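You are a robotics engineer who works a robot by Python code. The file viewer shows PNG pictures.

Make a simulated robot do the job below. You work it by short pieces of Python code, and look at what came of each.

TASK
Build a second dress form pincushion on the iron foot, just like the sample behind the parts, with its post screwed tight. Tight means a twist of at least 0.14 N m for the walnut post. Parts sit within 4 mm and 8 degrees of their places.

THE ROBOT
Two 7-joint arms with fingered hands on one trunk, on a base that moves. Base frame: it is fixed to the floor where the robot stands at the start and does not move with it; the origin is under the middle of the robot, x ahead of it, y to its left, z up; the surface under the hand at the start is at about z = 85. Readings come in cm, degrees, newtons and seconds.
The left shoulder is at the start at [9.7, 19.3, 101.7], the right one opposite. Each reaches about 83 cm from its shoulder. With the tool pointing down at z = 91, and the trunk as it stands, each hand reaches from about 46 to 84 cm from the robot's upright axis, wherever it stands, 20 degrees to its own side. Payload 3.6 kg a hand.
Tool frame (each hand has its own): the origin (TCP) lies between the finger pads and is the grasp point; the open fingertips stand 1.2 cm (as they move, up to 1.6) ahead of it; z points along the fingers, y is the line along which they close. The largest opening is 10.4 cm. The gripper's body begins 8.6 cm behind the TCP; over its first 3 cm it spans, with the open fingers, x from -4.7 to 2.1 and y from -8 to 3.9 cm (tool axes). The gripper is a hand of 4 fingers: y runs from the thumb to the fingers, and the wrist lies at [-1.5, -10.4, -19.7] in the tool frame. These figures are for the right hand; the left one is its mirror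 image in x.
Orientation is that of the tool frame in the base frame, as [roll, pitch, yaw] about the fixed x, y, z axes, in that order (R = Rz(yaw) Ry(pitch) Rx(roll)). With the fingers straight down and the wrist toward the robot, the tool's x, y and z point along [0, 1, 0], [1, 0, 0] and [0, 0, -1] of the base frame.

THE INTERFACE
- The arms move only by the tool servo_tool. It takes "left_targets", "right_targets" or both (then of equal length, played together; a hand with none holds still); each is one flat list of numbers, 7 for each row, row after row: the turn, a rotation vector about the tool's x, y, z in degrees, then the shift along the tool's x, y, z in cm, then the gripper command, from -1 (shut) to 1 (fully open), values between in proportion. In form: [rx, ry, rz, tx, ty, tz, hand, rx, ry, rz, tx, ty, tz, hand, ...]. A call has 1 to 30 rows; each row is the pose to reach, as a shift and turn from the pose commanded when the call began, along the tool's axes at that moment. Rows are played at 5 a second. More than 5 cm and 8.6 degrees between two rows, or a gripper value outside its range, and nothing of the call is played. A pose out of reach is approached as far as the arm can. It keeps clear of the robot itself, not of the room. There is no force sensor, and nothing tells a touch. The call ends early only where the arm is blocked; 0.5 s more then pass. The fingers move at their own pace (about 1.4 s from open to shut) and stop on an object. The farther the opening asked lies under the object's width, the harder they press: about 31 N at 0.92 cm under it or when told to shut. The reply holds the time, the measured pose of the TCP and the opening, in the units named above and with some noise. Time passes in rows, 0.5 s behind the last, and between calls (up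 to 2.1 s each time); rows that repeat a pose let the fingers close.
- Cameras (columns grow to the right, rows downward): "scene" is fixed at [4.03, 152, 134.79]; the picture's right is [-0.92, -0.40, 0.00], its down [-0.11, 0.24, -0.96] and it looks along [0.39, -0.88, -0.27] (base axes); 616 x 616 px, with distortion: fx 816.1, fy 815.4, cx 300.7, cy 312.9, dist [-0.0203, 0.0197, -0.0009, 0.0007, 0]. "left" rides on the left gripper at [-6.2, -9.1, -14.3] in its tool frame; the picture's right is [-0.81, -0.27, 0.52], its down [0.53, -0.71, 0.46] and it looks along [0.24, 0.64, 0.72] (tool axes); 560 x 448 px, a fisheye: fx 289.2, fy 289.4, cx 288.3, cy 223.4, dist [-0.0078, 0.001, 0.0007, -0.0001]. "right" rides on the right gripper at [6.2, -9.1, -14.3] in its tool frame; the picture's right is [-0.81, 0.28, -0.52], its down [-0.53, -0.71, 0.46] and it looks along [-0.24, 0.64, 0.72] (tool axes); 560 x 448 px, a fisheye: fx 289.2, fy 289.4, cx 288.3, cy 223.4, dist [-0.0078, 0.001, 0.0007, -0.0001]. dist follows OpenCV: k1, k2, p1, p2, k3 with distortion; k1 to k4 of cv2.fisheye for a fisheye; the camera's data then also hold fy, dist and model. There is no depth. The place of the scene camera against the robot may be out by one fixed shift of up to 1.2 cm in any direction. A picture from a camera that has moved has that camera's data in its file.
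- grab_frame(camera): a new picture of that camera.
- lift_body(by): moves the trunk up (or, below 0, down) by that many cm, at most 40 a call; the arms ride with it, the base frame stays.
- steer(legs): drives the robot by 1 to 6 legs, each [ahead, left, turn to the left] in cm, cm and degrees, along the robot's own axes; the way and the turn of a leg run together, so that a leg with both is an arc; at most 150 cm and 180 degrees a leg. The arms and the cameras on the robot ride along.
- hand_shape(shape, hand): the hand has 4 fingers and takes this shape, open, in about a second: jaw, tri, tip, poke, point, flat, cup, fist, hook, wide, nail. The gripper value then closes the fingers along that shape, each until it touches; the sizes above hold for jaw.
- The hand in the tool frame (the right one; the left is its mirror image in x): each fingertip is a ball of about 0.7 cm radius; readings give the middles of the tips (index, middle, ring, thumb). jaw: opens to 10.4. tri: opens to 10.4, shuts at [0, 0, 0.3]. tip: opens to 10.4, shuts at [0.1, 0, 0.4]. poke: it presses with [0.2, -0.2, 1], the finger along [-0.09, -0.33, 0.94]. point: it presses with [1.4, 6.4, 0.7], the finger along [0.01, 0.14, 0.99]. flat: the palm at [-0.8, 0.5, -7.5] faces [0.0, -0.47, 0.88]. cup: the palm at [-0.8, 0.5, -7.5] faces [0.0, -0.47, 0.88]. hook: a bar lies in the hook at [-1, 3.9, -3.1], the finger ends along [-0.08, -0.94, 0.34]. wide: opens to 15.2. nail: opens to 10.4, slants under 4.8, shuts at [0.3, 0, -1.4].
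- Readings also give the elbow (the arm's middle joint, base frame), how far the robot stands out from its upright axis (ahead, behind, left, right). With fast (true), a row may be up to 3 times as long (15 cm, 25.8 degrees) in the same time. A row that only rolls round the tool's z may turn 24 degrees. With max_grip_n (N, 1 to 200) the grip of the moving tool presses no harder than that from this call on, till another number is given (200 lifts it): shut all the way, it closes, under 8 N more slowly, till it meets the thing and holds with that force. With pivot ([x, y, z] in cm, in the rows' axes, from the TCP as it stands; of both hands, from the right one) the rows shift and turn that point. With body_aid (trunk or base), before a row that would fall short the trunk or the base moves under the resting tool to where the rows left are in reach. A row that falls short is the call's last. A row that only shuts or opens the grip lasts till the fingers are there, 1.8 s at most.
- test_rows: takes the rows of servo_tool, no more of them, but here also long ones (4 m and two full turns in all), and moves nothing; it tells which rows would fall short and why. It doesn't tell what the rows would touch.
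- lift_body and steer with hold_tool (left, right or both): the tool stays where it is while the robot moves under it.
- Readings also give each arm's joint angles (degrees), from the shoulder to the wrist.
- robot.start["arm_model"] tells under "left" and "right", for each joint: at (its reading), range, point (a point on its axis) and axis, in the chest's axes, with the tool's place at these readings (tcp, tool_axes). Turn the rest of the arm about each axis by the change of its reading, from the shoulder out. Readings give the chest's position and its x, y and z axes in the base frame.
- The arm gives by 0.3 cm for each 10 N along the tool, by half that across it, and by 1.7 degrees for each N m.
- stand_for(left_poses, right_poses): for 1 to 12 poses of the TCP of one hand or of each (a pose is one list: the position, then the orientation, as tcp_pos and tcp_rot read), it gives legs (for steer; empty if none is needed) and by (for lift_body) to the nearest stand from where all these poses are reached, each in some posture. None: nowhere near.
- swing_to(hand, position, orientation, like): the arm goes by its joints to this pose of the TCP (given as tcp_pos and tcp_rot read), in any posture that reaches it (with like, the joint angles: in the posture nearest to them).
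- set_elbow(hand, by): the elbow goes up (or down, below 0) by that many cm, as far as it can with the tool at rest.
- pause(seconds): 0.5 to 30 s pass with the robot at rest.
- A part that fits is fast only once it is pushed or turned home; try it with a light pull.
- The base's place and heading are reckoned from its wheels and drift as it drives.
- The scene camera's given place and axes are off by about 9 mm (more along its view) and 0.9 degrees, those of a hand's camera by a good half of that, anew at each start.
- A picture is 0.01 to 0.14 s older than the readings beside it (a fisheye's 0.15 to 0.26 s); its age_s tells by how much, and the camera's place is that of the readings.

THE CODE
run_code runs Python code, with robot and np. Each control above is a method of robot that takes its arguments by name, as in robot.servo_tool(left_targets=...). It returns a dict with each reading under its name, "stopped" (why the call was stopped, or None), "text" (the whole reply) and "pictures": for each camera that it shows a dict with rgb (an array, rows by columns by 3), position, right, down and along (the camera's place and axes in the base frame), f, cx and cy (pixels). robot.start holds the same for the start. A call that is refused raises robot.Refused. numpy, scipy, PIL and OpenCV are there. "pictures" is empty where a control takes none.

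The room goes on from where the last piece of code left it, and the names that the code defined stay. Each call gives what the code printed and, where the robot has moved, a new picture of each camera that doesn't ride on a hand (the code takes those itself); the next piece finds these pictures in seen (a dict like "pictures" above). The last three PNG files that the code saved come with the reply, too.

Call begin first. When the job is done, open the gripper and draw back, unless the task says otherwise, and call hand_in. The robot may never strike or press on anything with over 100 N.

Request:
begin()

```text
The code runs in /workdir/runs/start0.
time: 0.0
left_tcp_pos: [33.31, 39.81, 116.78]
left_tcp_rot: [-180.0, 0.0, 89.9]
left_gripper_width: 10.37
left_shape: jaw
left_fingertips: [[-0.59, 5.75, 0.28], [1.1, 5.91, 0.36], [2.76, 5.99, 0.03], [0.05, -5.95, 0.27]]
left_joint angles: [74.1, 122.7, 8.5, 99.5, 123.6, -92.0, 12.6]
left_elbow: [1.48, 45.33, 117.2]
right_tcp_pos: [41.96, 1.0, 117.06]
right_tcp_rot: [179.9, 0.0, 90.1]
right_gripper_width: 10.4
right_shape: jaw
right_fingertips: [[0.66, 5.75, 0.23], [-1.1, 5.94, 0.35], [-2.83, 5.92, -0.06], [0.0, -5.92, 0.23]]
right_joint angles: [166.3, 16.0, -65.2, 93.4, -85.9, 115.2, -101.2]
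right_elbow: [32.63, -25.34, 122.02]
trunk travel left (down, up): [-24.5, 29.2]
robot x, y, heading: [-0.04, -0.26, 0.0]
stands out: [49.6, 29.2, 52.4, 32.3]
chest position: [8.12, 0.03, 102.91]
chest axes: [[0.7983, 0.0, -0.6023], [0.0, 1.0, 0.0], [0.6023, 0.0, 0.7983]]
at 0 s; pictures: scene
```

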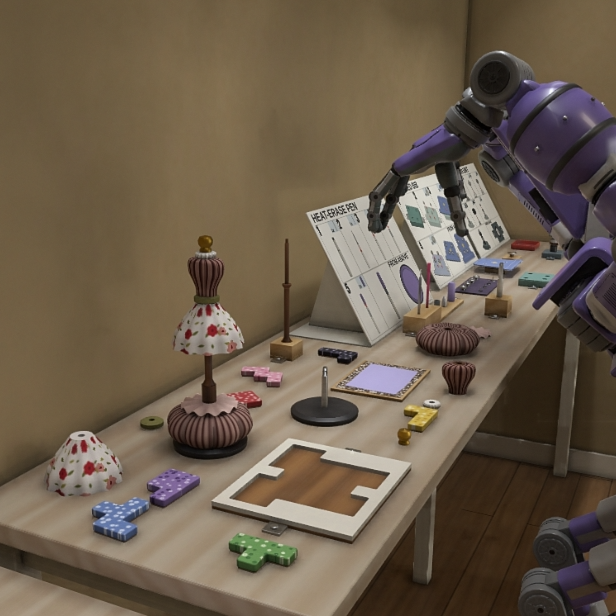

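```python
import numpy as np, cv2, json
from PIL import Image
print({k:v for k,v in robot.start.items() if k not in('pictures',)})
P={}
for c in ['scene','left','right']:
    r=robot.grab_frame(camera=c); p=r['pictures'][c]; P[c]=p
    print(c,{k:v for k,v in p.items() if k!='rgb'})
Image.fromarray(P['scene']['rgb']).resize((1848,1848),Image.LANCZOS).save('s.png')
Image.fromarray(P['left']['rgb']).resize((1120,896),Image.LANCZOS).save('l.png')
Image.fromarray(P['right']['rgb']).resize((1120,896),Image.LANCZOS).save('r.png')
```

```text
{'stopped': None, 'text': 'time: 0.0\nleft_tcp_pos: [33.31, 39.81, 116.78]\nleft_tcp_rot: [-180.0, 0.0, 89.9]\nleft_gripper_width: 10.37\nleft_shape: jaw\nleft_fingertips: [[-0.59, 5.75, 0.28], [1.1, 5.91, 0.36], [2.76, 5.99, 0.03], [0.05, -5.95, 0.27]]\nleft_joint angles: [74.1, 122.7, 8.5, 99.5, 123.6, -92.0, 12.6]\nleft_elbow: [1.48, 45.33, 117.2]\nright_tcp_pos: [41.96, 1.0, 117.06]\nright_tcp_rot: [179.9, 0.0, 90.1]\nright_gripper_width: 10.4\nright_shape: jaw\nright_fingertips: [[0.66, 5.75, 0.23], [-1.1, 5.94, 0.35], [-2.83, 5.92, -0.06], [0.0, -5.92, 0.23]]\nright_joint angles: [166.3, 16.0, -65.2, 93.4, -85.9, 115.2, -101.2]\nright_elbow: [32.63, -25.34, 122.02]\ntrunk travel left (down, up): [-24.5, 29.2]\nrobot x, y, heading: [-0.04, -0.26, 0.0]\nstands out: [49.6, 29.2, 52.4, 32.3]\nchest position: [8.12, 0.03, 102.91]\nchest axes: [[0.7983, 0.0, -0.6023], [0.0, 1.0, 0.0], [0.6023, 0.0, 0.7983]]', 'time': 0.0, 'left_tcp_pos': [33.31, 39.81, 116.78], 'left_tcp_rot': [-180.0, 0.0, 89.9], 'left_gripper_width': 10.37, 'left_shape': 'jaw', 'left_fingertips': [[-0.59, 5.75, 0.28], [1.1, 5.91, 0.36], [2.76, 5.99, 0.03], [0.05, -5.95, 0.27]], 'left_joint angles': [74.1, 122.7, 8.5, 99.5, 123.6, -92.0, 12.6], 'left_elbow': [1.48, 45.33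, 117.2], 'right_tcp_pos': [41.96, 1.0, 117.06], 'right_tcp_rot': [179.9, 0.0, 90.1], 'right_gripper_width': 10.4, 'right_shape': 'jaw', 'right_fingertips': [[0.66, 5.75, 0.23], [-1.1, 5.94, 0.35], [-2.83, 5.92, -0.06], [0.0, -5.92, 0.23]], 'right_joint angles': [166.3, 16.0, -65.2, 93.4, -85.9, 115.2, -101.2], 'right_elbow': [32.63, -25.34, 122.02], 'trunk travel left (down, up)': [-24.5, 29.2], 'robot x, y, heading': [-0.04, -0.26, 0.0], 'stands out': [49.6, 29.2, 52.4, 32.3], 'chest position': [8.12, 0.03, 102.91], 'chest axes': [[0.7983, 0.0, -0.6023], [0.0, 1.0, 0.0], [0.6023, 0.0, 0.7983]], 'arm_model': {'left': {'at': [74.11, 122.69, 8.52, 99.49, 123.61, -92.01, 12.59], 'range': [[-66.0, 170.0], [-23.0, 147.0], [-147.0, 147.0], [2.0, 144.0], [-164.0, 164.0], [-115.0, 115.0], [-172.0, 172.0]], 'point': [[2.0, 12.46, 0.0], [2.0, 19.26, 0.0], [-2.86, 27.14, 1.38], [-13.77, 45.28, 7.49], [-13.03, 45.66, 17.12], [-8.44, 41.4, 35.67], [-3.15, 41.4, 34.16]], 'axis': [[0.0, -1.0, 0.0], [0.2739, 0.0, 0.9618], [0.5195, -0.8416, -0.1479], [0.8411, 0.5342, -0.0854], [-0.2344, 0.2177, -0.9474], [-0.0595, -0.976, -0.2095], [-0.9615, -0.0004, 0.2748]], 'slides': [False, False, False, False, False, False, False], 'tcp': [11.78, 39.91, 26.22], 'tool_axes': [[-0.0004, 1.0, 0.0], [0.7981, 0.0003, 0.6025], [0.6025, 0.0002, -0.7981]]}, 'right': {'at': [166.35, 15.99, -65.25, 93.39, -85.95, 115.16, -101.21], 'range': [[-66.0, 170.0], [-23.0, 147.0], [-147.0, 147.0], [2.0, 144.0], [-164.0, 164.0], [-115.0, 115.0], [-172.0, 172.0]], 'point': [[2.0, -12.46, 0.0], [2.0, -19.26, 0.0], [4.12, -21.84, 8.74], [8.07, -25.31, 30.14], [5.34, -17.78, 35.56], [-1.72, -0.39, 41.16], [3.57, -0.39, 39.65]], 'axis': [[0.0, -1.0, 0.0], [0.9717, 0.0, -0.2361], [0.2269, -0.2755, 0.9341], [-0.9097, -0.4025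, 0.1023], [-0.3606, 0.8877, 0.2862], [-0.2698, 0.1944, -0.9431], [0.9614, 0.0002, -0.275]], 'slides': [False, False, False, False, False, False, False], 'tcp': [18.5, 1.11, 31.71], 'tool_axes': [[-0.0002, 1.0, 0.0], [0.7982, 0.0001, 0.6024], [0.6024, 0.0001, -0.7982]]}}}
scene {'position': array([  4.03, 152.  , 134.79]), 'right': array([-0.915 , -0.4034,  0.    ]), 'down': array([-0.1069,  0.2425, -0.9642]), 'along': array([ 0.389 , -0.8823, -0.265 ]), 'f': 816.1, 'cx': 300.7, 'cy': 312.9, 'fy': 815.4, 'dist': array([-0.0203,  0.0197, -0.0009,  0.0007,  0.    ]), 'model': 'radial', 'age_s': 0.057}
left {'position': array([ 24.26,  33.64, 131.14]), 'right': array([-0.2749, -0.8101, -0.518 ]), 'down': array([-0.7124,  0.5334, -0.456 ]), 'along': array([ 0.6456,  0.2437, -0.7237]), 'f': 289.2, 'cx': 288.3, 'cy': 223.4, 'fy': 289.4, 'dist': array([-0.0078,  0.001 ,  0.0007, -0.0001]), 'model': 'fisheye', 'age_s': 0.197}
right {'position': array([ 32.89,   7.35, 131.51]), 'right': array([ 0.2752, -0.8098,  0.5181]), 'down': array([-0.7122, -0.5337, -0.456 ]), 'along': array([ 0.6458, -0.2435, -0.7237]), 'f': 289.2, 'cx': 288.3, 'cy': 223.4, 'fy': 289.4, 'dist': array([-0.0078,  0.001 ,  0.0007, -0.0001]), 'model': 'fisheye', 'age_s': 0.168}
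at 0 s; pictures: s.png, l.png, r.png
```

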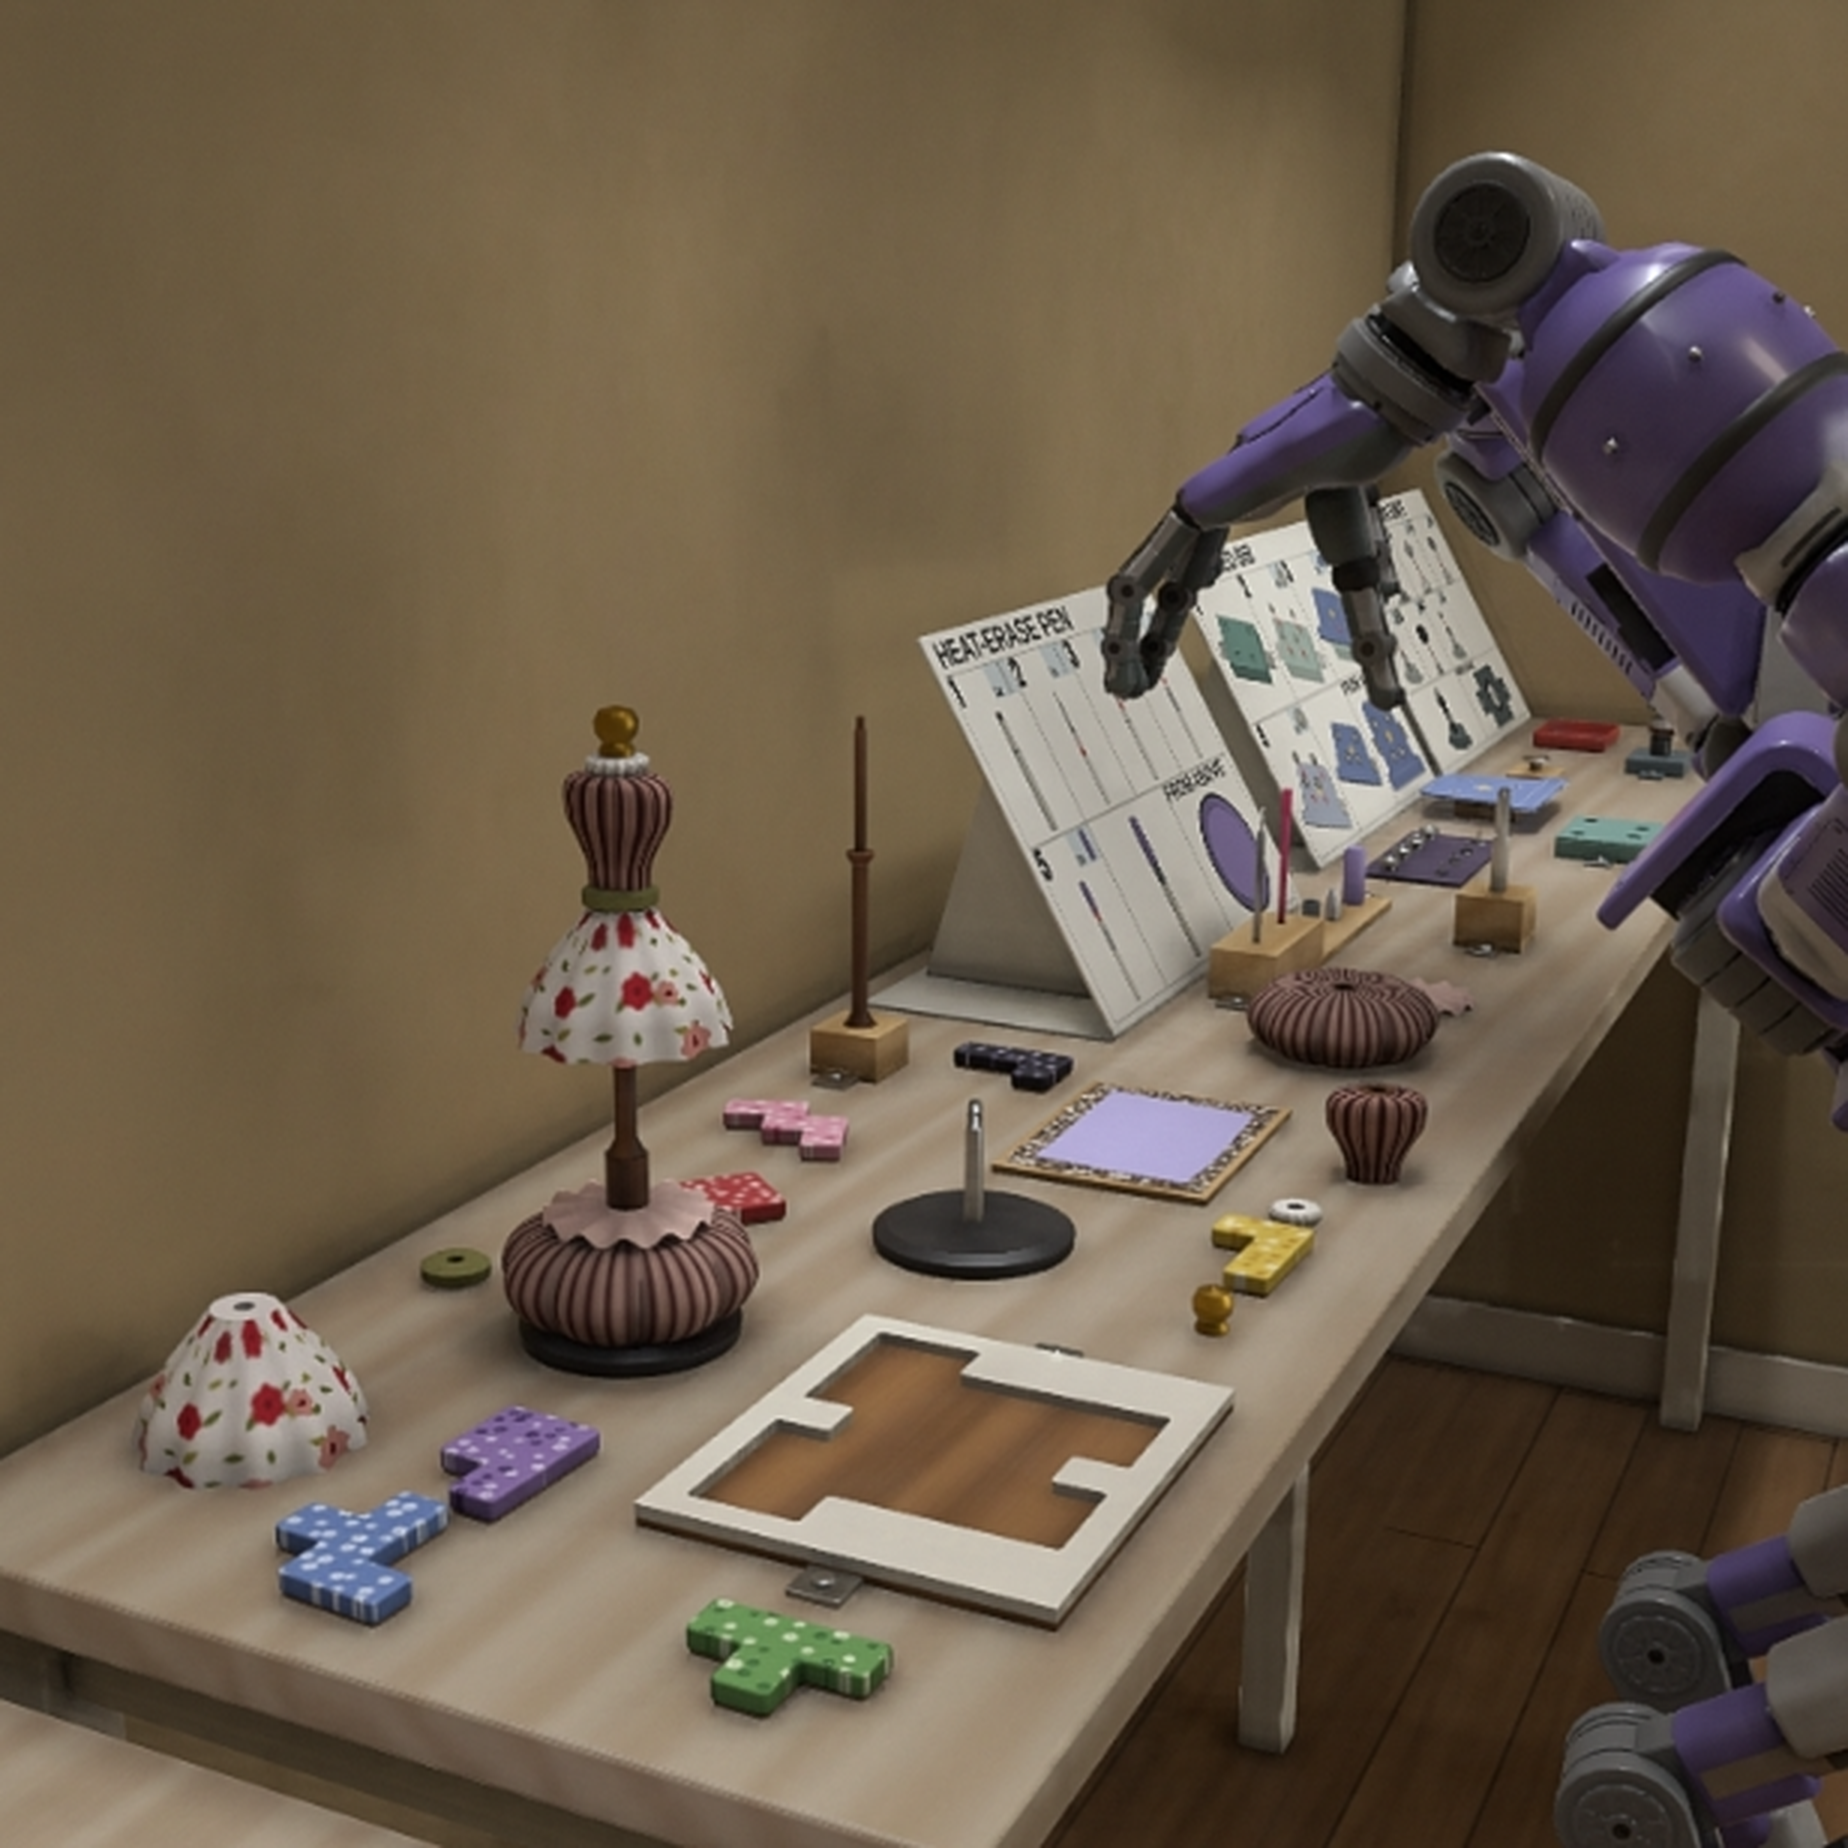

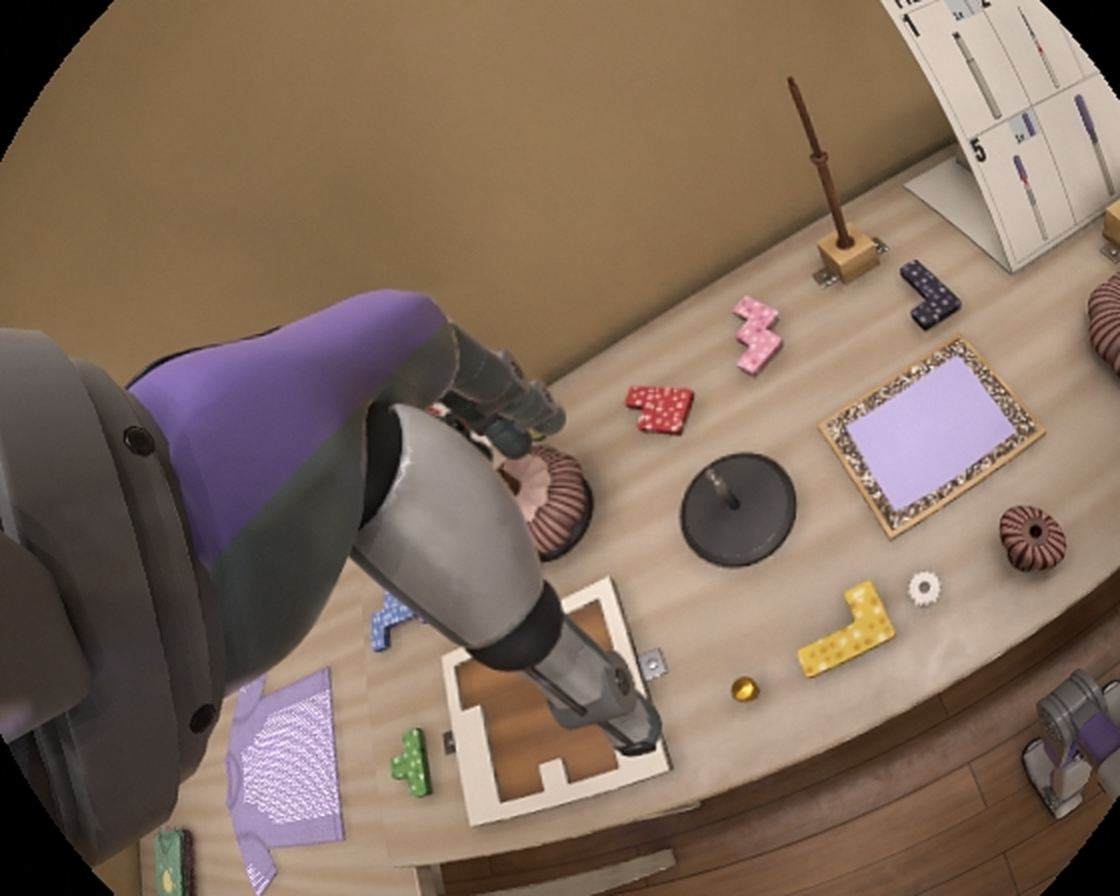

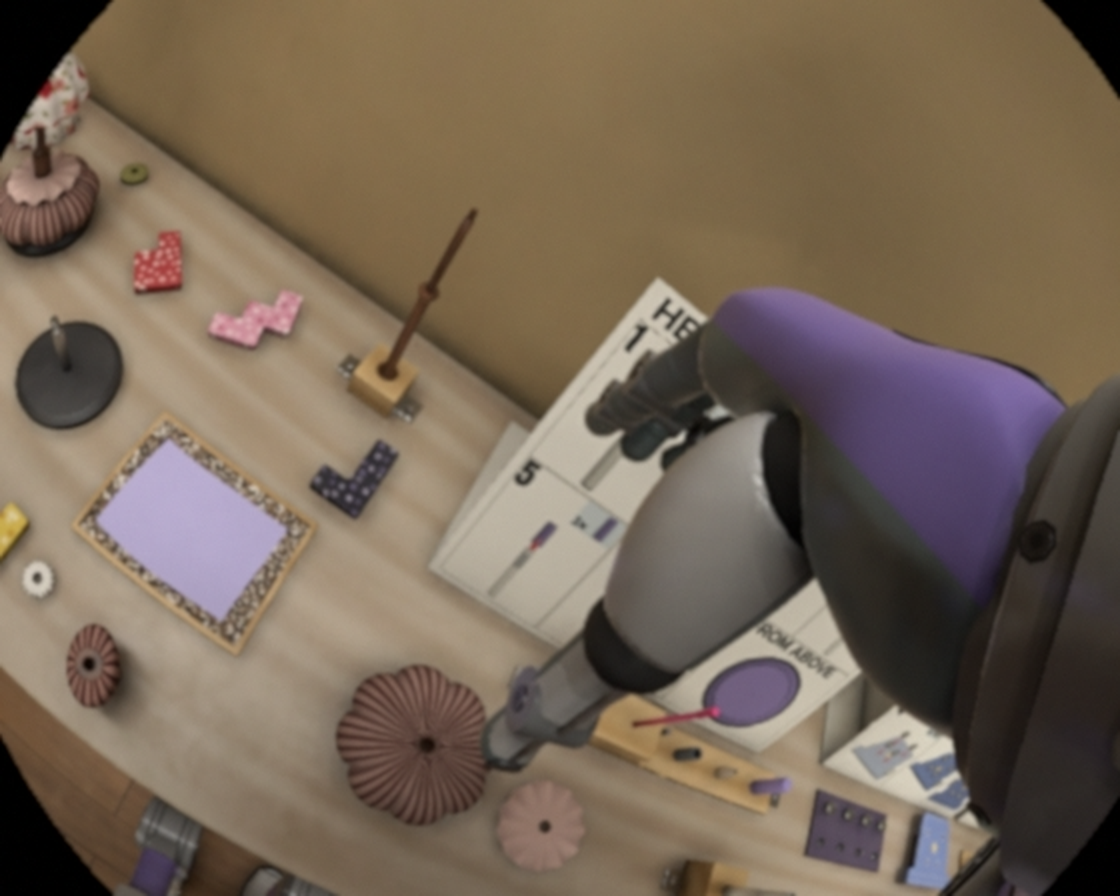

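```python
from scipy.spatial.transform import Rotation as Rot
def Kof(p): return np.array([[p['f'],0,p['cx']],[0,p['fy'],p['cy']],[0,0,1.]])
def Rc(p):
    M=np.array([p['right'],p['down'],p['along']],float).T
    U,S,V=np.linalg.svd(M); return U@V
def ray(p,uv):
    a=np.array([[uv]],float); d=np.array(p['dist'],float)
    if p['model']=='fisheye':
        x=(uv[0]-p['cx'])/p['f']; y=(uv[1]-p['cy'])/p['fy']; td=np.hypot(x,y); t=td
        for i in range(10): t=td/(1+d[0]*t**2+d[1]*t**4+d[2]*t**6+d[3]*t**8)
        v=np.array([np.sin(t)*x/td,np.sin(t)*y/td,np.cos(t)])
    else:
        q=cv2.undistortPoints(a,Kof(p),d)[0,0]; v=np.array([q[0],q[1],1.]); v/=np.linalg.norm(v)
    return Rc(p)@v
def proj(p,X):
    X=np.atleast_2d(np.array(X,float)); q=(X-p['position'])@Rc(p); d=np.array(p['dist'],float)
    if p['model']=='fisheye':
        r=np.hypot(q[:,0],q[:,1]); t=np.arctan2(r,q[:,2]); td=t*(1+d[0]*t**2+d[1]*t**4+d[2]*t**6+d[3]*t**8)
        o=np.c_[p['f']*td*q[:,0]/r+p['cx'],p['fy']*td*q[:,1]/r+p['cy']]
    else:
        o=cv2.projectPoints(q,np.zeros(3),np.zeros(3),Kof(p),d)[0][:,0]
    return o
def onz(p,uv,z):
    v=ray(p,uv); return p['position']+v*(z-p['position'][2])/v[2]
def tri(obs):
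    A=np.zeros((3,3));b=np.zeros(3)
    for p,uv in obs:
        v=ray(p,uv);M=np.eye(3)-np.outer(v,v);A+=M;b+=M@p['position']
    X=np.linalg.solve(A,b)
    return X,[np.round(proj(p,X)[0]-uv,1) for p,uv in obs]
def crop(p,cx,cy,h,name,s=None,marks=None,grid=True,gain=1.0):
    im=Image.fromarray(p['rgb']); x0,y0=int(cx-h),int(cy-h); n=int(2*h)
    s=s or max(1,int(1000/n))
    a=np.array(im.crop((x0,y0,x0+n,y0+n)).resize((n*s,n*s),Image.BICUBIC))
    if gain!=1: a=np.clip(255*(a/255.)**(1/gain),0,255).astype(np.uint8)
    if grid:
        st=10 if n<130 else 20 if n<300 else 50
        for u in range((x0//st+1)*st,x0+n,st):
            X=int((u-x0+.5)*s); cv2.line(a,(X,0),(X,8),(0,255,255),1); cv2.putText(a,str(u),(X-12,22),0,0.4,(0,255,255),1)
        for v in range((y0//st+1)*st,y0+n,st):
            Y=int((v-y0+.5)*s); cv2.line(a,(0,Y),(8,Y),(0,255,255),1); cv2.putText(a,str(v),(10,Y+4),0,0.4,(0,255,255),1)
    if marks is not None:
        for m in np.atleast_2d(marks):
            cv2.circle(a,(int((m[0]-x0+.5)*s),int((m[1]-y0+.5)*s)),2,(0,255,0),-1)
    if name: Image.fromarray(a).save(name)
    return a
np.set_printoptions(precision=2,suppress=True,linewidth=150)
S=lambda u,v:((u+.5)/3-.5,(v+.5)/3-.5)
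H=lambda u,v:((u+.5)/2-.5,(v+.5)/2-.5)
s,l,r=P['scene'],P['left'],P['right']
for n,o in dict(
 studtop=[(s,S(975,1101)),(l,H(710,470)),(r,H(55,320))],
 studbase=[(s,S(974,1218)),(l,H(733,505)),(r,H(66,367))],
 posttop=[(s,S(860,717)),(l,H(791,79)),(r,H(474,211))],
 postcollar=[(s,S(860,856)),(l,H(820,158)),(r,H(429,292))],
 postbase=[(s,S(860,1024)),(l,H(846,241)),(r,H(387,371))],
 bodice=[(s,S(1377,1088)),(l,H(1036,531)),(r,H(89,663))],
 collar=[(s,S(1295,1207)),(l,H(925,587)),(r,H(36,579))],
 knob=[(s,S(1212,1303)),(l,H(745,688))],
 cushion=[(s,S(1343,986)),(r,H(427,744))],
 belt=[(s,S(456,1259)),(r,H(134,172))],
 framecorner=[(s,S(1207,1199)),(l,H(892,536)),(r,H(75,524))],
 ).items(): print(n,*tri(o))
print('doily',onz(r,H(545,827),86), 'skirt',onz(s,S(243,1306),92),'sample',onz(s,S(630,1335),86))
crop(s,207,350,125,'a.png',gain=1.3);crop(s,380,360,110,'b.png',gain=1.3);crop(s,130,440,100,'c.png',gain=1.3)
```

```text
studtop [49.42 37.8  92.16] [array([4.6, 0. ]), array([-4.4,  1.6]), array([ 4.1, -0.3])]
studbase [49.29 38.02 85.55] [array([4.8, 0.4]), array([-4. ,  0.9]), array([ 3.4, -0.4])]
posttop [ 67.99  12.47 107.23] [array([2.6, 0.2]), array([-4.9,  0.3]), array([2.6, 2.6])]
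postcollar [67.98 12.48 98.13] [array([2.8, 0.4]), array([-4.4,  0.4]), array([2.5, 1.8])]
postbase [67.81 12.58 86.78] [array([3.6, 0.7]), array([-4. ,  0.7]), array([3. , 0.5])]
bodice [31.68 19.04 89.65] [array([ 7.1, -1. ]), array([-4.6,  0.2]), array([ 3.9, -3.2])]
collar [34.02 27.63 85.04] [array([ 7.1, -0.7]), array([-4.5,  0.8]), array([ 4.3, -2.5])]
knob [34.61 43.36 85.24] [array([4. , 1.3]), array([-2.2, -2.9])]
cushion [39.66 -4.46 88.13] [array([4.9, 0.6]), array([ 1.2, -6.1])]
belt [72.06 54.33 85.48] [array([0.9, 1. ]), array([ 0.4, -0.8])]
framecorner [39.35 27.63 84.62] [array([ 5.2, -0.4]), array([-4.5,  0.4]), array([ 3.3, -0.5])]
doily [ 36.02 -17.39  86.  ] skirt [68.79 75.07 92.  ] sample [58.94 59.53 86.  ]
at 0 s; pictures: a.png, b.png, c.png
```

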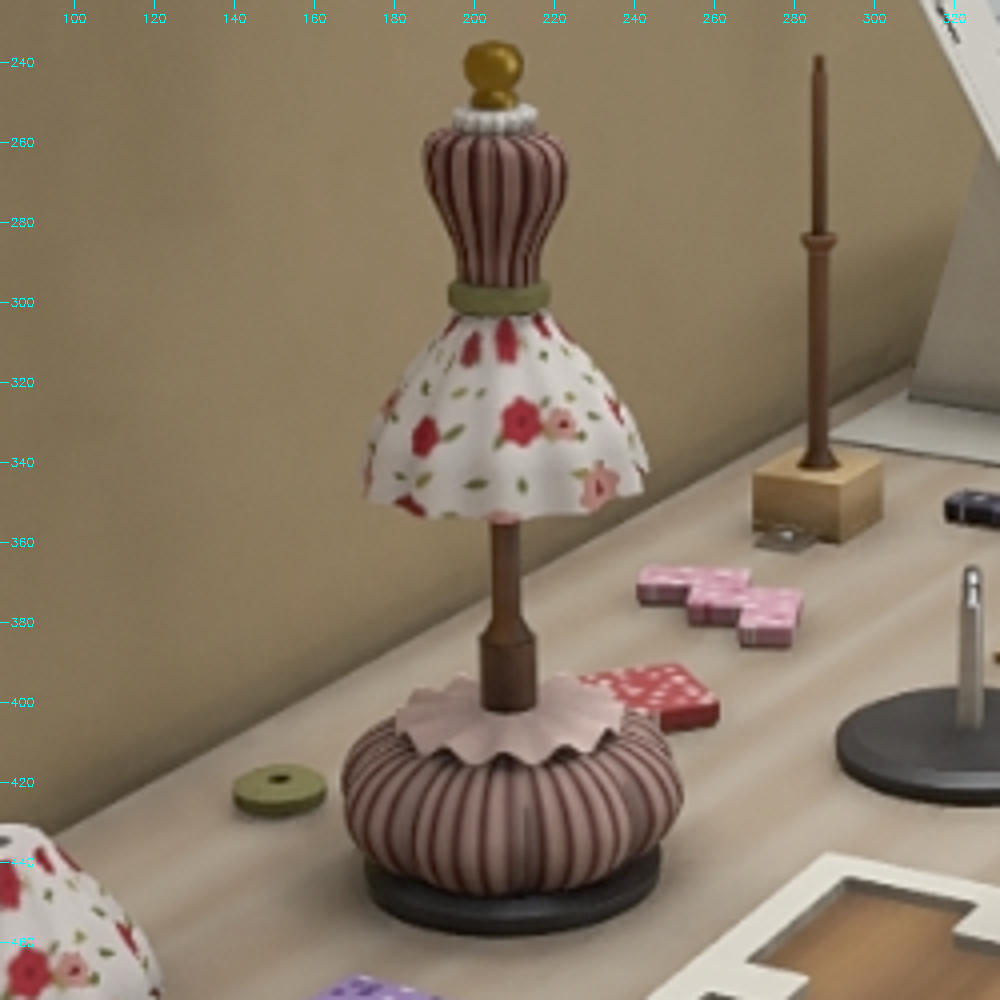

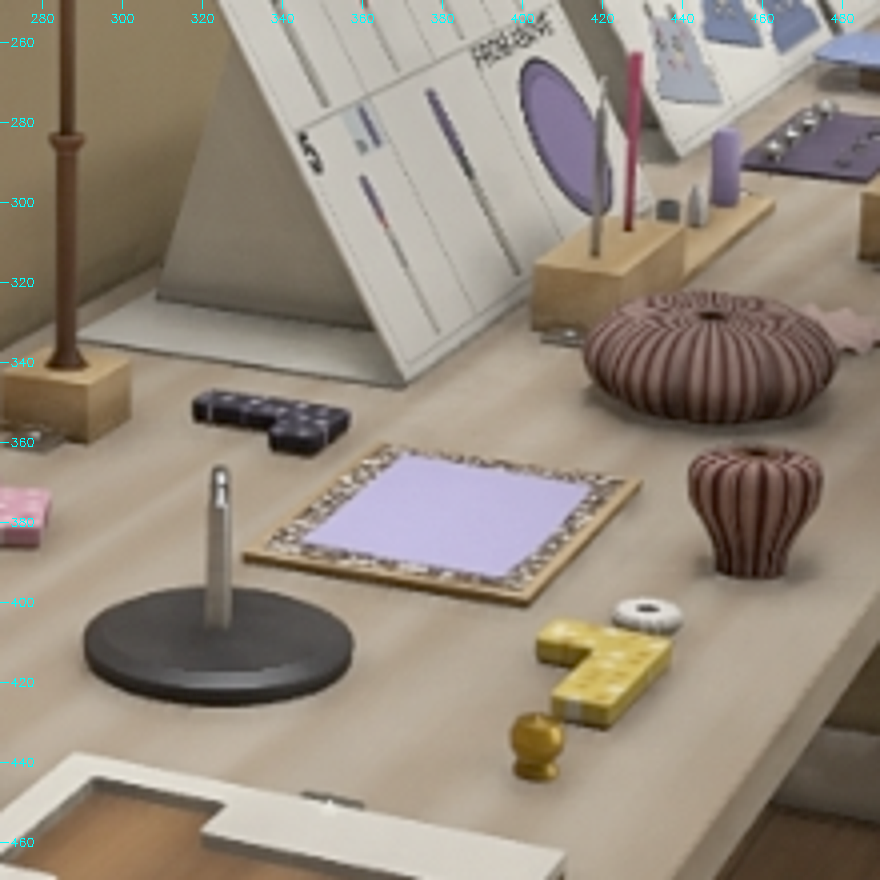

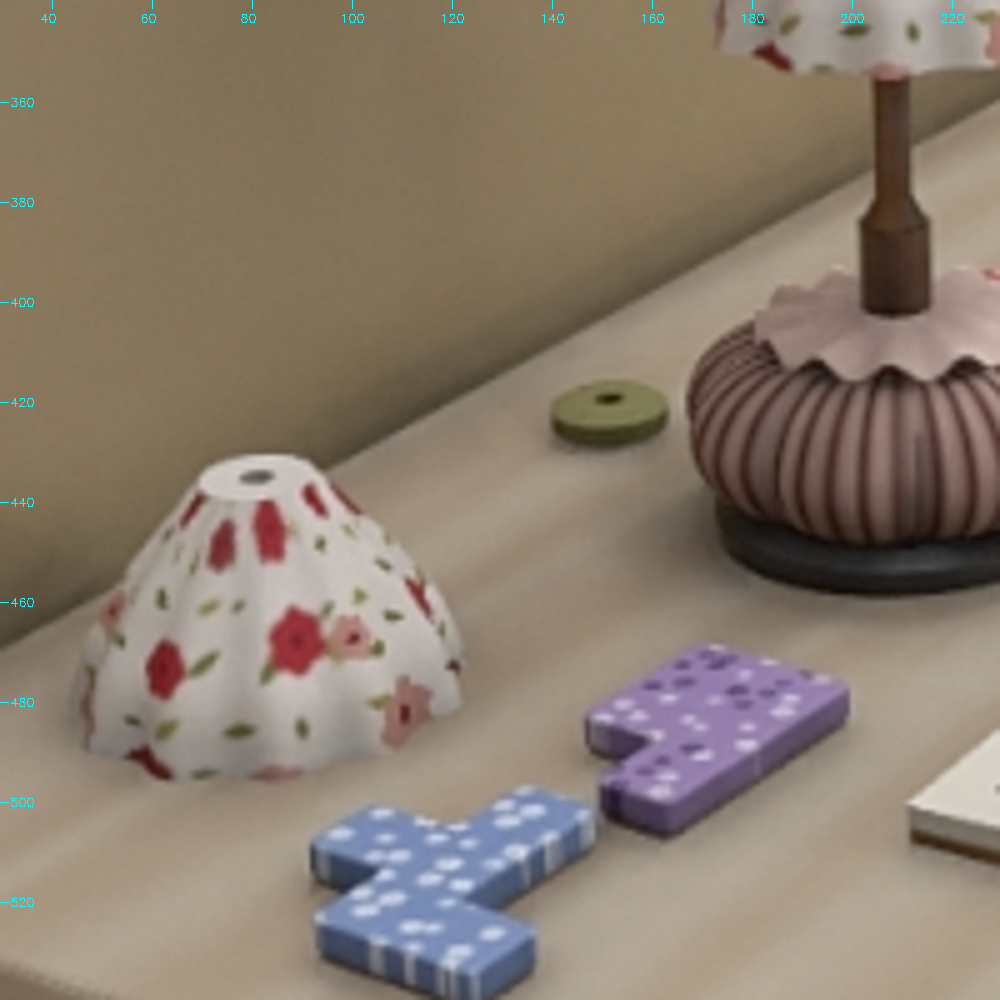

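```python
import time,datetime
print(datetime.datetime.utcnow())
AM=robot.start['arm_model']
def Rrpy(e): return Rot.from_euler('xyz',e,degrees=True).as_matrix()
def rpy(R): return Rot.from_matrix(R).as_euler('xyz',degrees=True)
def Rv(v): return Rot.from_rotvec(np.radians(v)).as_matrix()
def rv(R): return np.degrees(Rot.from_matrix(R).as_rotvec())
def orth(M):
    U,S_,V=np.linalg.svd(M); return U@V
Rz=lambda a:Rv([0,0,a]); Ry=lambda a:Rv([0,a,0]); Rx=lambda a:Rv([a,0,0])
DOWN=np.array([[0,1,0],[1,0,0],[0,0,-1.]]).T
def fk(h,q,st):
    m=AM[h]; R=np.eye(3); t=np.zeros(3); pts=[];axs=[]
    for i in range(7):
        a=np.array(m['axis'][i]); a=a/np.linalg.norm(a); p=np.array(m['point'][i])
        pts.append(R@p+t); axs.append(R@a)
        Ri=Rv(a*(q[i]-m['at'][i])); t=R@(p-Ri@p)+t; R=R@Ri
    C=orth(np.array(st['chest axes']).T); c=np.array(st['chest position'])
    return C@(R@np.array(m['tcp'])+t)+c, C@R@orth(np.array(m['tool_axes']).T), np.array(pts)@C.T+c, np.array(axs)@C.T
def ik(h,p,R,q0,st,it=60):
    q=np.array(q0,float); rg=np.array(AM[h]['range'])
    for k in range(it):
        P_,R_,pts,axs=fk(h,q,st)
        e=np.r_[p-P_,20*np.radians(rv(R@R_.T))]
        if np.linalg.norm(e)<0.02: break
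        J=np.vstack([np.cross(axs,P_-pts).T,20*axs.T])
        free=np.ones(7)
        for _ in range(2):
            Jf=J*free; dq=np.degrees(Jf.T@np.linalg.solve(Jf@Jf.T+0.5*np.eye(6),e))
            free=free*~(((q<=rg[:,0]+2.01)&(dq<0))|((q>=rg[:,1]-2.01)&(dq>0)))
        dq*=min(1,20/ (np.abs(dq).max()+1e-9)); q=np.clip(q+dq,rg[:,0]+2,rg[:,1]-2)
    return q,np.linalg.norm(e)
st=robot.start
print(fk('left',st['left_joint angles'],st)[:3])
rs=[robot.grab_frame(camera='left') for i in range(6)]
for r_ in rs: print(r_['time'],r_['left_tcp_pos'],r_['left_tcp_rot'],r_['pictures']['left']['position'],r_['pictures']['left']['along']*100)
print(rs[0].keys())
for h,ps in [('right',[[39.7,-4.5,87],[36,-17.4,86],[49.4,38,88],[49.4,38,96],[68,12.5,103],[68,12.5,110],[49.4,38,115]]),('left',[[69,75,90],[72,54,86],[34.6,43.4,86],[49.4,38,120]])]:
    print(robot.stand_for(**{h+'_poses':[p+[180,0,90] for p in ps]}))
```

```text
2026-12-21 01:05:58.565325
(array([ 33.32,  39.94, 116.73]), array([[-0.,  1., -0.],
       [ 1.,  0.,  0.],
       [ 0., -0., -1.]]), array([[  9.72,  12.49, 101.71],
       [  9.72,  19.29, 101.71],
       [  6.67,  27.17, 105.74],
       [  1.64,  45.31, 117.19],
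       [  8.03,  45.69, 124.43],
       [ 22.88,  41.43, 136.46],
       [ 26.19,  41.43, 132.07]]))
Traceback (most recent call last):
  File "code3", line 36, in <module>
    for r_ in rs: print(r_['time'],r_['left_tcp_pos'],r_['left_tcp_rot'],r_['pictures']['left']['position'],r_['pictures']['left']['along']*100)
                        ~~^^^^^^^^
KeyError: 'time'
at 0 s; pictures: none, as the robot has not moved
```

```python
print(rs[0].keys(), rs[0]['text'])
for r_ in rs: print(r_['pictures']['left']['position'],r_['pictures']['left']['along']*100)
for h,ps in [('right',[[39.7,-4.5,87],[36,-17.4,86],[49.4,38,88],[49.4,38,96],[68,12.5,103],[68,12.5,110],[49.4,38,115]]),('left',[[69,75,90],[72,54,86],[34.6,43.4,86],[49.4,38,120]])]:
    print(robot.stand_for(**{h+'_poses':[p+[180,0,90] for p in ps]}))
for i in range(4):
    r_=robot.pause(seconds=0.5); print(r_['time'],r_['left_tcp_pos'],r_['left_tcp_rot'],r_['left_joint angles'],r_['robot x, y, heading'],r_['left_gripper_width'])
    p=robot.grab_frame(camera='left')['pictures']['left'];print(p['position'],p['along']*100)
print(r_)
```

```text
dict_keys(['stopped', 'text', 'taken', 'pictures']) taken
[ 24.26  33.64 131.14] [ 64.56  24.37 -72.37]
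[ 24.26  33.64 131.14] [ 64.56  24.37 -72.37]
[ 24.26  33.64 131.14] [ 64.56  24.37 -72.37]
[ 24.26  33.64 131.14] [ 64.56  24.37 -72.37]
[ 24.26  33.64 131.14] [ 64.56  24.37 -72.37]
[ 24.26  33.64 131.14] [ 64.56  24.37 -72.37]
{'stopped': None, 'text': 'legs: [[7.5, 30.0, 0.0]]\nby: 20.0', 'legs': [[7.5, 30.0, 0.0]], 'by': 20.0, 'pictures': {}}
{'stopped': None, 'text': 'legs: [[7.5, 45.0, 0.0]]\nby: 20.0', 'legs': [[7.5, 45.0, 0.0]], 'by': 20.0, 'pictures': {}}
0.5 [33.3, 39.81, 116.78] [-180.0, 0.0, 89.9] [74.1, 122.7, 8.5, 99.5, 123.6, -92.0, 12.6] [-0.04, -0.26, 0.0] 10.37
[ 24.25  33.64 131.14] [ 64.57  24.37 -72.36]
1.0 [33.3, 39.81, 116.78] [-180.0, 0.0, 89.9] [74.1, 122.7, 8.5, 99.5, 123.6, -92.0, 12.6] [-0.04, -0.26, 0.0] 10.37
[ 24.26  33.64 131.14] [ 64.56  24.38 -72.37]
1.5 [33.3, 39.81, 116.78] [-180.0, 0.0, 89.9] [74.1, 122.7, 8.5, 99.5, 123.6, -92.0, 12.6] [-0.04, -0.26, 0.0] 10.37
[ 24.26  33.64 131.14] [ 64.56  24.37 -72.37]
2.0 [33.3, 39.81, 116.78] [-180.0, 0.0, 89.9] [74.1, 122.7, 8.5, 99.5, 123.6, -92.0, 12.6] [-0.04, -0.26, 0.0] 10.37
[ 24.26  33.64 131.14] [ 64.57  24.37 -72.37]
{'stopped': None, 'text': 'time: 2.0\nleft_tcp_pos: [33.3, 39.81, 116.78]\nleft_tcp_rot: [-180.0, 0.0, 89.9]\nleft_gripper_width: 10.37\nleft_shape: jaw\nleft_fingertips: [[-0.59, 5.75, 0.28], [1.1, 5.91, 0.36], [2.76, 5.99, 0.03], [0.05, -5.95, 0.27]]\nleft_joint angles: [74.1, 122.7, 8.5, 99.5, 123.6, -92.0, 12.6]\nleft_elbow: [1.48, 45.33, 117.2]\nright_tcp_pos: [41.96, 1.0, 117.06]\nright_tcp_rot: [179.9, 0.0, 90.1]\nright_gripper_width: 10.4\nright_shape: jaw\nright_fingertips: [[0.66, 5.75, 0.23], [-1.1, 5.94, 0.35], [-2.83, 5.92, -0.06], [0.0, -5.92, 0.23]]\nright_joint angles: [166.3, 16.0, -65.2, 93.4, -85.9, 115.2, -101.2]\nright_elbow: [32.63, -25.34, 122.02]\ntrunk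 travel left (down, up): [-24.5, 29.2]\nrobot x, y, heading: [-0.04, -0.26, 0.0]\nstands out: [49.6, 29.2, 52.4, 32.3]\nchest position: [8.12, 0.03, 102.91]\nchest axes: [[0.7983, 0.0, -0.6023], [0.0, 1.0, 0.0], [0.6023, 0.0, 0.7983]]', 'time': 2.0, 'left_tcp_pos': [33.3, 39.81, 116.78], 'left_tcp_rot': [-180.0, 0.0, 89.9], 'left_gripper_width': 10.37, 'left_shape': 'jaw', 'left_fingertips': [[-0.59, 5.75, 0.28], [1.1, 5.91, 0.36], [2.76, 5.99, 0.03], [0.05, -5.95, 0.27]], 'left_joint angles': [74.1, 122.7, 8.5, 99.5, 123.6, -92.0, 12.6], 'left_elbow': [1.48, 45.33, 117.2], 'right_tcp_pos': [41.96, 1.0, 117.06], 'right_tcp_rot': [179.9, 0.0, 90.1], 'right_gripper_width': 10.4, 'right_shape': 'jaw', 'right_fingertips': [[0.66, 5.75, 0.23], [-1.1, 5.94, 0.35], [-2.83, 5.92, -0.06], [0.0, -5.92, 0.23]], 'right_joint angles': [166.3, 16.0, -65.2, 93.4, -85.9, 115.2, -101.2], 'right_elbow': [32.63, -25.34, 122.02], 'trunk travel left (down, up)': [-24.5, 29.2], 'robot x, y, heading': [-0.04, -0.26, 0.0], 'stands out': [49.6, 29.2, 52.4, 32.3], 'chest position': [8.12, 0.03, 102.91], 'chest axes': [[0.7983, 0.0, -0.6023], [0.0, 1.0, 0.0], [0.6023, 0.0, 0.7983]], 'pictures': {}}
at 2 s; pictures: scene
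```

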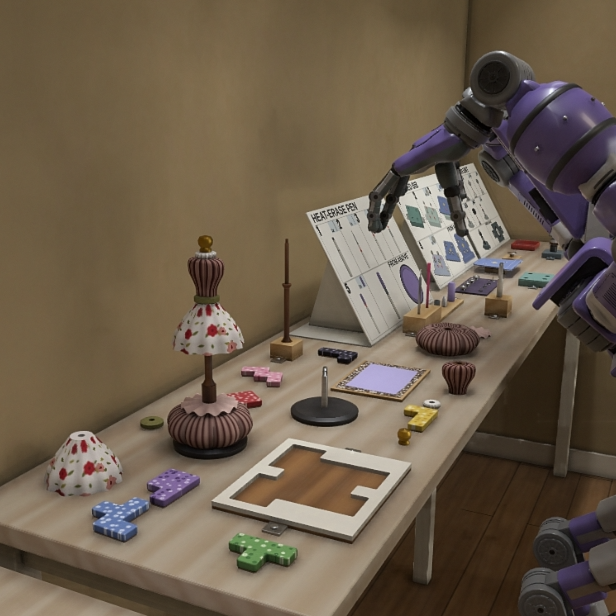

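```python
def show(st,hs=('left','right')):
    print('t',st['time'],'stopped',st['stopped'],'base',st['robot x, y, heading'],'chest',st['chest position'],st['chest axes'][0])
    for h in hs: print(' ',h,st[h+'_tcp_pos'],st[h+'_tcp_rot'],'w',st[h+'_gripper_width'],'q',st[h+'_joint angles'],'elb',st[h+'_elbow'])
st=robot.lift_body(by=20); show(st); print(st['stands out'],st['trunk travel left (down, up)'])
st=robot.steer(legs=[[0,30,0]]); show(st); print(st['stands out'])
```

```text
t 5.1 stopped None base [-0.04, -0.26, 0.0] chest [4.12, -0.02, 122.19] [0.9134, 0.0, -0.4071]
  left [33.33, 40.01, 136.58] [-179.9, 0.0, 89.9] w 10.37 q [48.0, 118.9, 20.8, 95.2, 118.5, -93.0, 14.5] elb [1.37, 46.13, 137.33]
  right [42.03, 1.21, 136.89] [-179.8, 0.1, 90.0] w 10.4 q [151.5, 14.7, -66.7, 86.7, -90.7, 113.5, -108.0] elb [29.86, -24.61, 141.17]
[49.6, 26.0, 53.2, 31.7] [-44.5, 9.2]
t 8.6 stopped None base [-0.05, 29.7, -0.1] chest [3.99, 29.77, 122.12] [0.9134, 0.002, -0.4071]
  left [33.09, 69.7, 136.86] [-180.0, 0.0, 90.0] w 10.37 q [48.0, 118.9, 20.9, 95.1, 118.6, -93.0, 14.4] elb [1.89, 75.99, 137.2]
  right [41.87, 30.96, 137.07] [-179.9, 0.1, 90.1] w 10.4 q [151.7, 14.7, -66.7, 86.6, -90.7, 113.6, -108.1] elb [29.62, 5.13, 140.92]
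[49.6, 26.0, 53.2, 31.7]
at 9 s; pictures: scene
```

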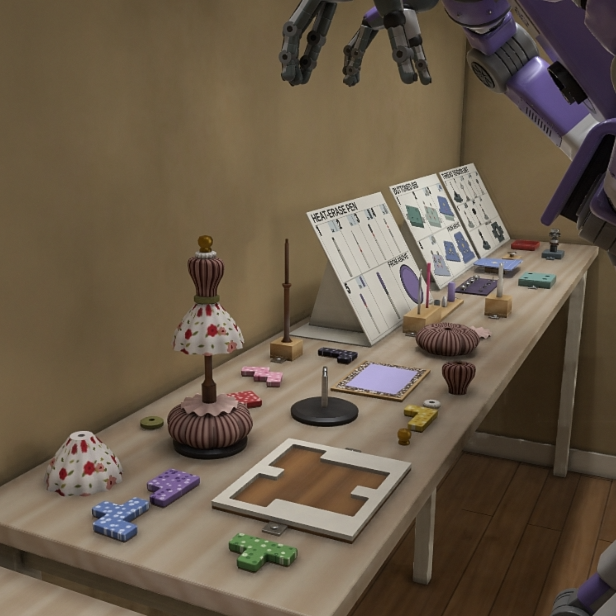

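```python
rng=np.random.default_rng(0)
def margin(h,q):
    rg=np.array(AM[h]['range']); return np.minimum(q-rg[:,0],rg[:,1]-q).min()
def iks(h,p,R,n=25,st_=None):
    st_=st_ or st; rg=np.array(AM[h]['range']); out=[]
    for i in range(n):
        q,e=ik(h,np.array(p,float),R,rng.uniform(rg[:,0],rg[:,1]),st_,40)
        if e<0.05: out.append((margin(h,q),q,fk(h,q,st_)[2][3]))
    out.sort(key=lambda x:-x[0]); return out
def D(yaw=0,tilt=0,side=0): # tool down; yaw about vertical; tilt>0: fingers point forward
    return Rz(yaw)@Ry(-tilt)@Rx(side)@DOWN
t0=time.time()
for z in (88,110):
  for yaw in (-120,-90,-60,-30,0,30,60,90,120,150):
    o=iks('right',[49.4,38,z],D(yaw),12)
    print(z,yaw,len(o),[(round(m),np.round(q),np.round(e)) for m,q,e in o[:1]])
print(time.time()-t0)
```

```text
88 -120 0 []
88 -90 1 [(2, array([ 100.,  -21.,  -99.,   41.,   68., -111.,  153.]), array([ 33.,  24., 114.]))]
88 -60 2 [(5, array([  97.,  -10.,  -94.,   67., -130.,  110.,  -44.]), array([ 35.,  19., 112.]))]
88 -30 5 [(20, array([ 108.,   -3., -109.,   85.,   54.,  -92.,  125.]), array([ 37.,  15., 117.]))]
88 0 7 [(31, array([ 97.,  10., -95.,  97.,  35., -84.,  93.]), array([ 36.,   8., 112.]))]
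88 30 5 [(40, array([ 106.,   17., -105.,  100.,   42.,  -57.,   71.]), array([ 36.,   4., 116.]))]
88 60 6 [(14, array([ 51.,  -9., -23.,  93.,  22., -89., -28.]), array([22., 17., 95.]))]
88 90 6 [(40, array([ 104.,   17., -100.,   79.,  106.,  -44.,  -39.]), array([ 36.,   4., 115.]))]
88 120 4 [(30, array([ 94.,   7., -80.,  58., 105., -75., -76.]), array([ 35.,  10., 111.]))]
88 150 4 [(11, array([  94.,  -12.,  -64.,   25.,   88., -100., -114.]), array([ 34.,  20., 112.]))]
110 -120 0 []
110 -90 0 []
110 -60 4 [(8, array([ 139.,  -11., -106.,   71.,  -85.,  107.,  -46.]), array([ 33.,  19., 133.]))]
110 -30 3 [(9, array([ 129.,    1.,  -92.,   89.,   72., -106.,  114.]), array([ 36.,  13., 130.]))]
110 0 4 [(24, array([ 146.,    8., -109.,  100.,   81.,  -72.,   95.]), array([ 33.,   9., 137.]))]
110 30 3 [(21, array([ 103.,   13.,  -62.,  103., -125.,   94., -132.]), array([ 37.,   6., 117.]))]
110 60 1 [(40, array([108.,  19., -67.,  97.,  77., -75.,  15.]), array([ 36.,   3., 119.]))]
110 90 2 [(27, array([100.,  11., -52.,  83.,  86., -88., -24.]), array([ 36.,   7., 116.]))]
110 120 3 [(13, array([103.,   2., -50.,  63., -85., 102., 122.]), array([ 37.,  12., 117.]))]
110 150 3 [(14, array([ 133.,   -9., -122.,   36.,  -17.,  100.,   70.]), array([ 35.,  18., 130.]))]
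7.776926755905151
at 9 s; pictures: none, as the robot has not moved
```

```python
GR={'left':1.0,'right':1.0}; CMD={}
def pose(h,s_=None):
    s_=s_ or st; return np.array(s_[h+'_tcp_pos']),Rrpy(s_[h+'_tcp_rot'])
def sync(h=None):
    for k in ([h] if h else ['left','right']): CMD[k]=pose(k)
def rows_for(h,wps,step=3.0,astep=7.0):
    p0,R0=CMD[h]; pa,Ra=p0,R0; out=[]
    for (p,R,g) in wps:
        p=np.array(p,float); d=rv(R@Ra.T); n=max(1,int(np.ceil(max(np.linalg.norm(p-pa)/step,np.linalg.norm(d)/astep)-1e-6)))
        for i in range(1,n+1): out.append((pa+(p-pa)*i/n,Rv(d*i/n)@Ra,g))
        pa,Ra=p,R
    return out
def flat(h,rows):
    p0,R0=CMD[h]; return [float(x) for (p,R,g) in rows for x in list(rv(R0.T@R))+list(R0.T@(p-p0))+[g]]
def play(h,rows,test=True,**kw):
    global st
    while rows:
        ch,rows=rows[:30],rows[30:]
        st=robot.servo_tool(**{h+'_targets':flat(h,ch)},**kw)
        CMD[h]=(ch[-1][0],ch[-1][1]); GR[h]=ch[-1][2]
        p,R=pose(h); ep=p-CMD[h][0]; er=rv(R@CMD[h][1].T)
        if st['stopped'] or np.linalg.norm(ep)>1.0 or np.linalg.norm(er)>3:
            print('!!',h,st['stopped'],ep,er); print(st['text'][:600]); sync(h); raise RuntimeError('short')
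    return ep,er
def go(h,p=None,R=None,g=None,step=3.0,astep=7.0,hold=0,v=False,**kw):
    p=CMD[h][0] if p is None else np.array(p,float); R=CMD[h][1] if R is None else R; g=GR[h] if g is None else g
    rows=rows_for(h,[(p,R,g)],step,astep); rows+=[rows[-1]]*hold
    e=play(h,rows,**kw)
    if v: print(h,'at',st[h+'_tcp_pos'],st[h+'_tcp_rot'],'err',e[0],e[1],'w',st[h+'_gripper_width'],'q',np.round(st[h+'_joint angles']))
    return e
def test(h,p,R):
    rows=rows_for(h,[(p,R,GR[h])],8,15)
    return robot.test_rows(**{h+'_targets':flat(h,rows)})['text']
def swing(h,p,R,like=None):
    global st
    kw={} if like is None else {'like':[float(x) for x in like]}
    st=robot.swing_to(hand=h,position=[float(x) for x in p],orientation=[float(x) for x in rpy(R)],**kw)
    CMD[h]=(np.array(p,float),R); show(st,[h])
    if st['stopped']: sync(h)
def snap(c,n=1):
    ps=[robot.grab_frame(camera=c)['pictures'][c] for i in range(n)]
    p=dict(ps[-1]); p['cam']=c
    if n>1: p['rgb']=np.mean([q['rgb'] for q in ps],0).round().astype(np.uint8)
    if c!='scene':
        p['tcp']=pose(c); p['q']=np.array(st[c+'_joint angles']); p['tips']=np.array(st[c+'_fingertips']); p['base']=st['robot x, y, heading']
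    p['st']={k:v for k,v in st.items() if k not in('pictures','text')}
    return p
def wait(s=0.5):
    global st
    st=robot.pause(seconds=s)
def save(p,name,s=2): Image.fromarray(p['rgb']).resize((p['rgb'].shape[1]*s,p['rgb'].shape[0]*s),Image.BICUBIC).save(name)
def sheet(ims,name,cols=3):
    ims=[i['rgb'] if isinstance(i,dict) else i for i in ims]
    H_=max(i.shape[0] for i in ims);W_=max(i.shape[1] for i in ims); rows=(len(ims)+cols-1)//cols
    a=np.zeros((rows*H_,cols*W_,3),np.uint8)
    for k,i in enumerate(ims): a[k//cols*H_:k//cols*H_+i.shape[0],k%cols*W_:k%cols*W_+i.shape[1]]=i
    Image.fromarray(a).save(name)
sync()
print(test('right',[45,25,112],D(40)))
print(iks('right',[45,25,112],D(40),20)[:3])
print(test('left',[38,50,112],D(-40)))
print(iks('left',[38,50,112],D(-40),20)[:3])
```

```text
every row is in reach
right fingertips at the last pose, as now bent (base frame): [[49.1, 29.2, 111.7], [50.3, 27.9, 111.6], [51.4, 26.6, 112.0], [40.5, 21.2, 111.8]]
[(np.float64(22.308883974174734), array([ 104.94,   40.64,  -57.97,  121.69, -105.22,   86.45, -143.61]), array([ 31.11,  -7.87, 118.85])), (np.float64(22.300079134906284), array([ 98.81,  37.19, -50.37, 121.7 ,  71.76, -92.47,  34.58]), array([ 31.68,  -6.5 , 116.23])), (np.float64(19.414080628126683), array([ 95.95,  35.15, -46.71, 121.7 ,  70.1 , -95.59,  33.5 ]), array([ 31.93,  -5.66, 114.92]))]
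every row is in reach
left fingertips at the last pose, as now bent (base frame): [[42.2, 45.8, 111.6], [43.4, 47.1, 111.5], [44.5, 48.3, 111.9], [33.6, 53.8, 111.7]]
[(np.float64(9.46215057711754), array([ 73.42,  65.58, -17.41, 134.54,  90.07, -90.59,  18.48]), array([ 17.91,  77.11, 114.5 ])), (np.float64(9.455322990277125), array([  68.15,   52.36,   -5.89,  134.54,   85.21, -104.98,   17.89]), array([ 21.23,  73.59, 109.47])), (np.float64(9.451269693202732), array([ 22.73, 119.97,  11.63, 134.55, 114.4 , -39.19,   6.62]), array([  8.93,  75.78, 137.32]))]
at 9 s; pictures: scene
```

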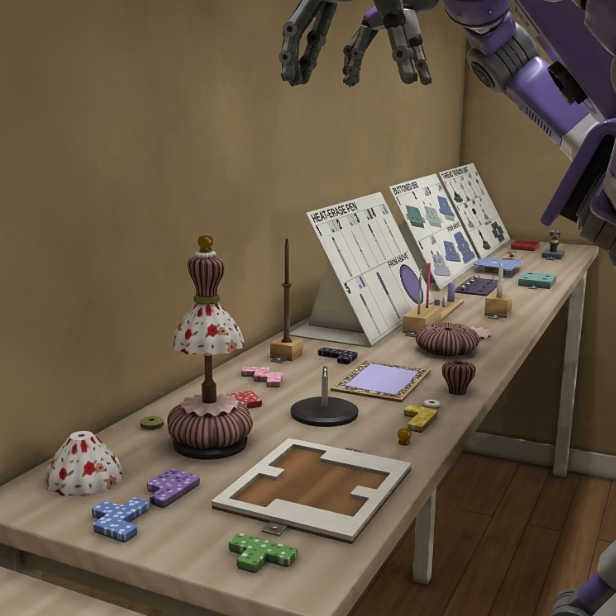

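```python
q,e=ik('right',np.array([48,22,126.]),D(40),[110,30,-60,110,80,-85,35],st);print(q,e)
swing('right',[48,22,126],D(40),q)
wait(0.5)
CAL=[snap('right',2)]
SC=[snap('scene',2)]
save(CAL[0],'r.png')
```

```text
[122.6   36.25 -53.49 100.47  88.54 -96.12  25.26] 0.00032622285148784267
t 13.3 stopped None base [-0.05, 29.72, -0.1] chest [4.12, 29.72, 122.1] [0.9123, 0.0021, -0.4096]
  right [48.07, 22.11, 126.02] [180.0, -0.1, 130.2] w 10.38 q [128.2, 38.7, -61.0, 100.3, 92.8, -91.0, 25.2] elb [30.73, -7.1, 128.87]
at 14 s; pictures: scene, r.png
```

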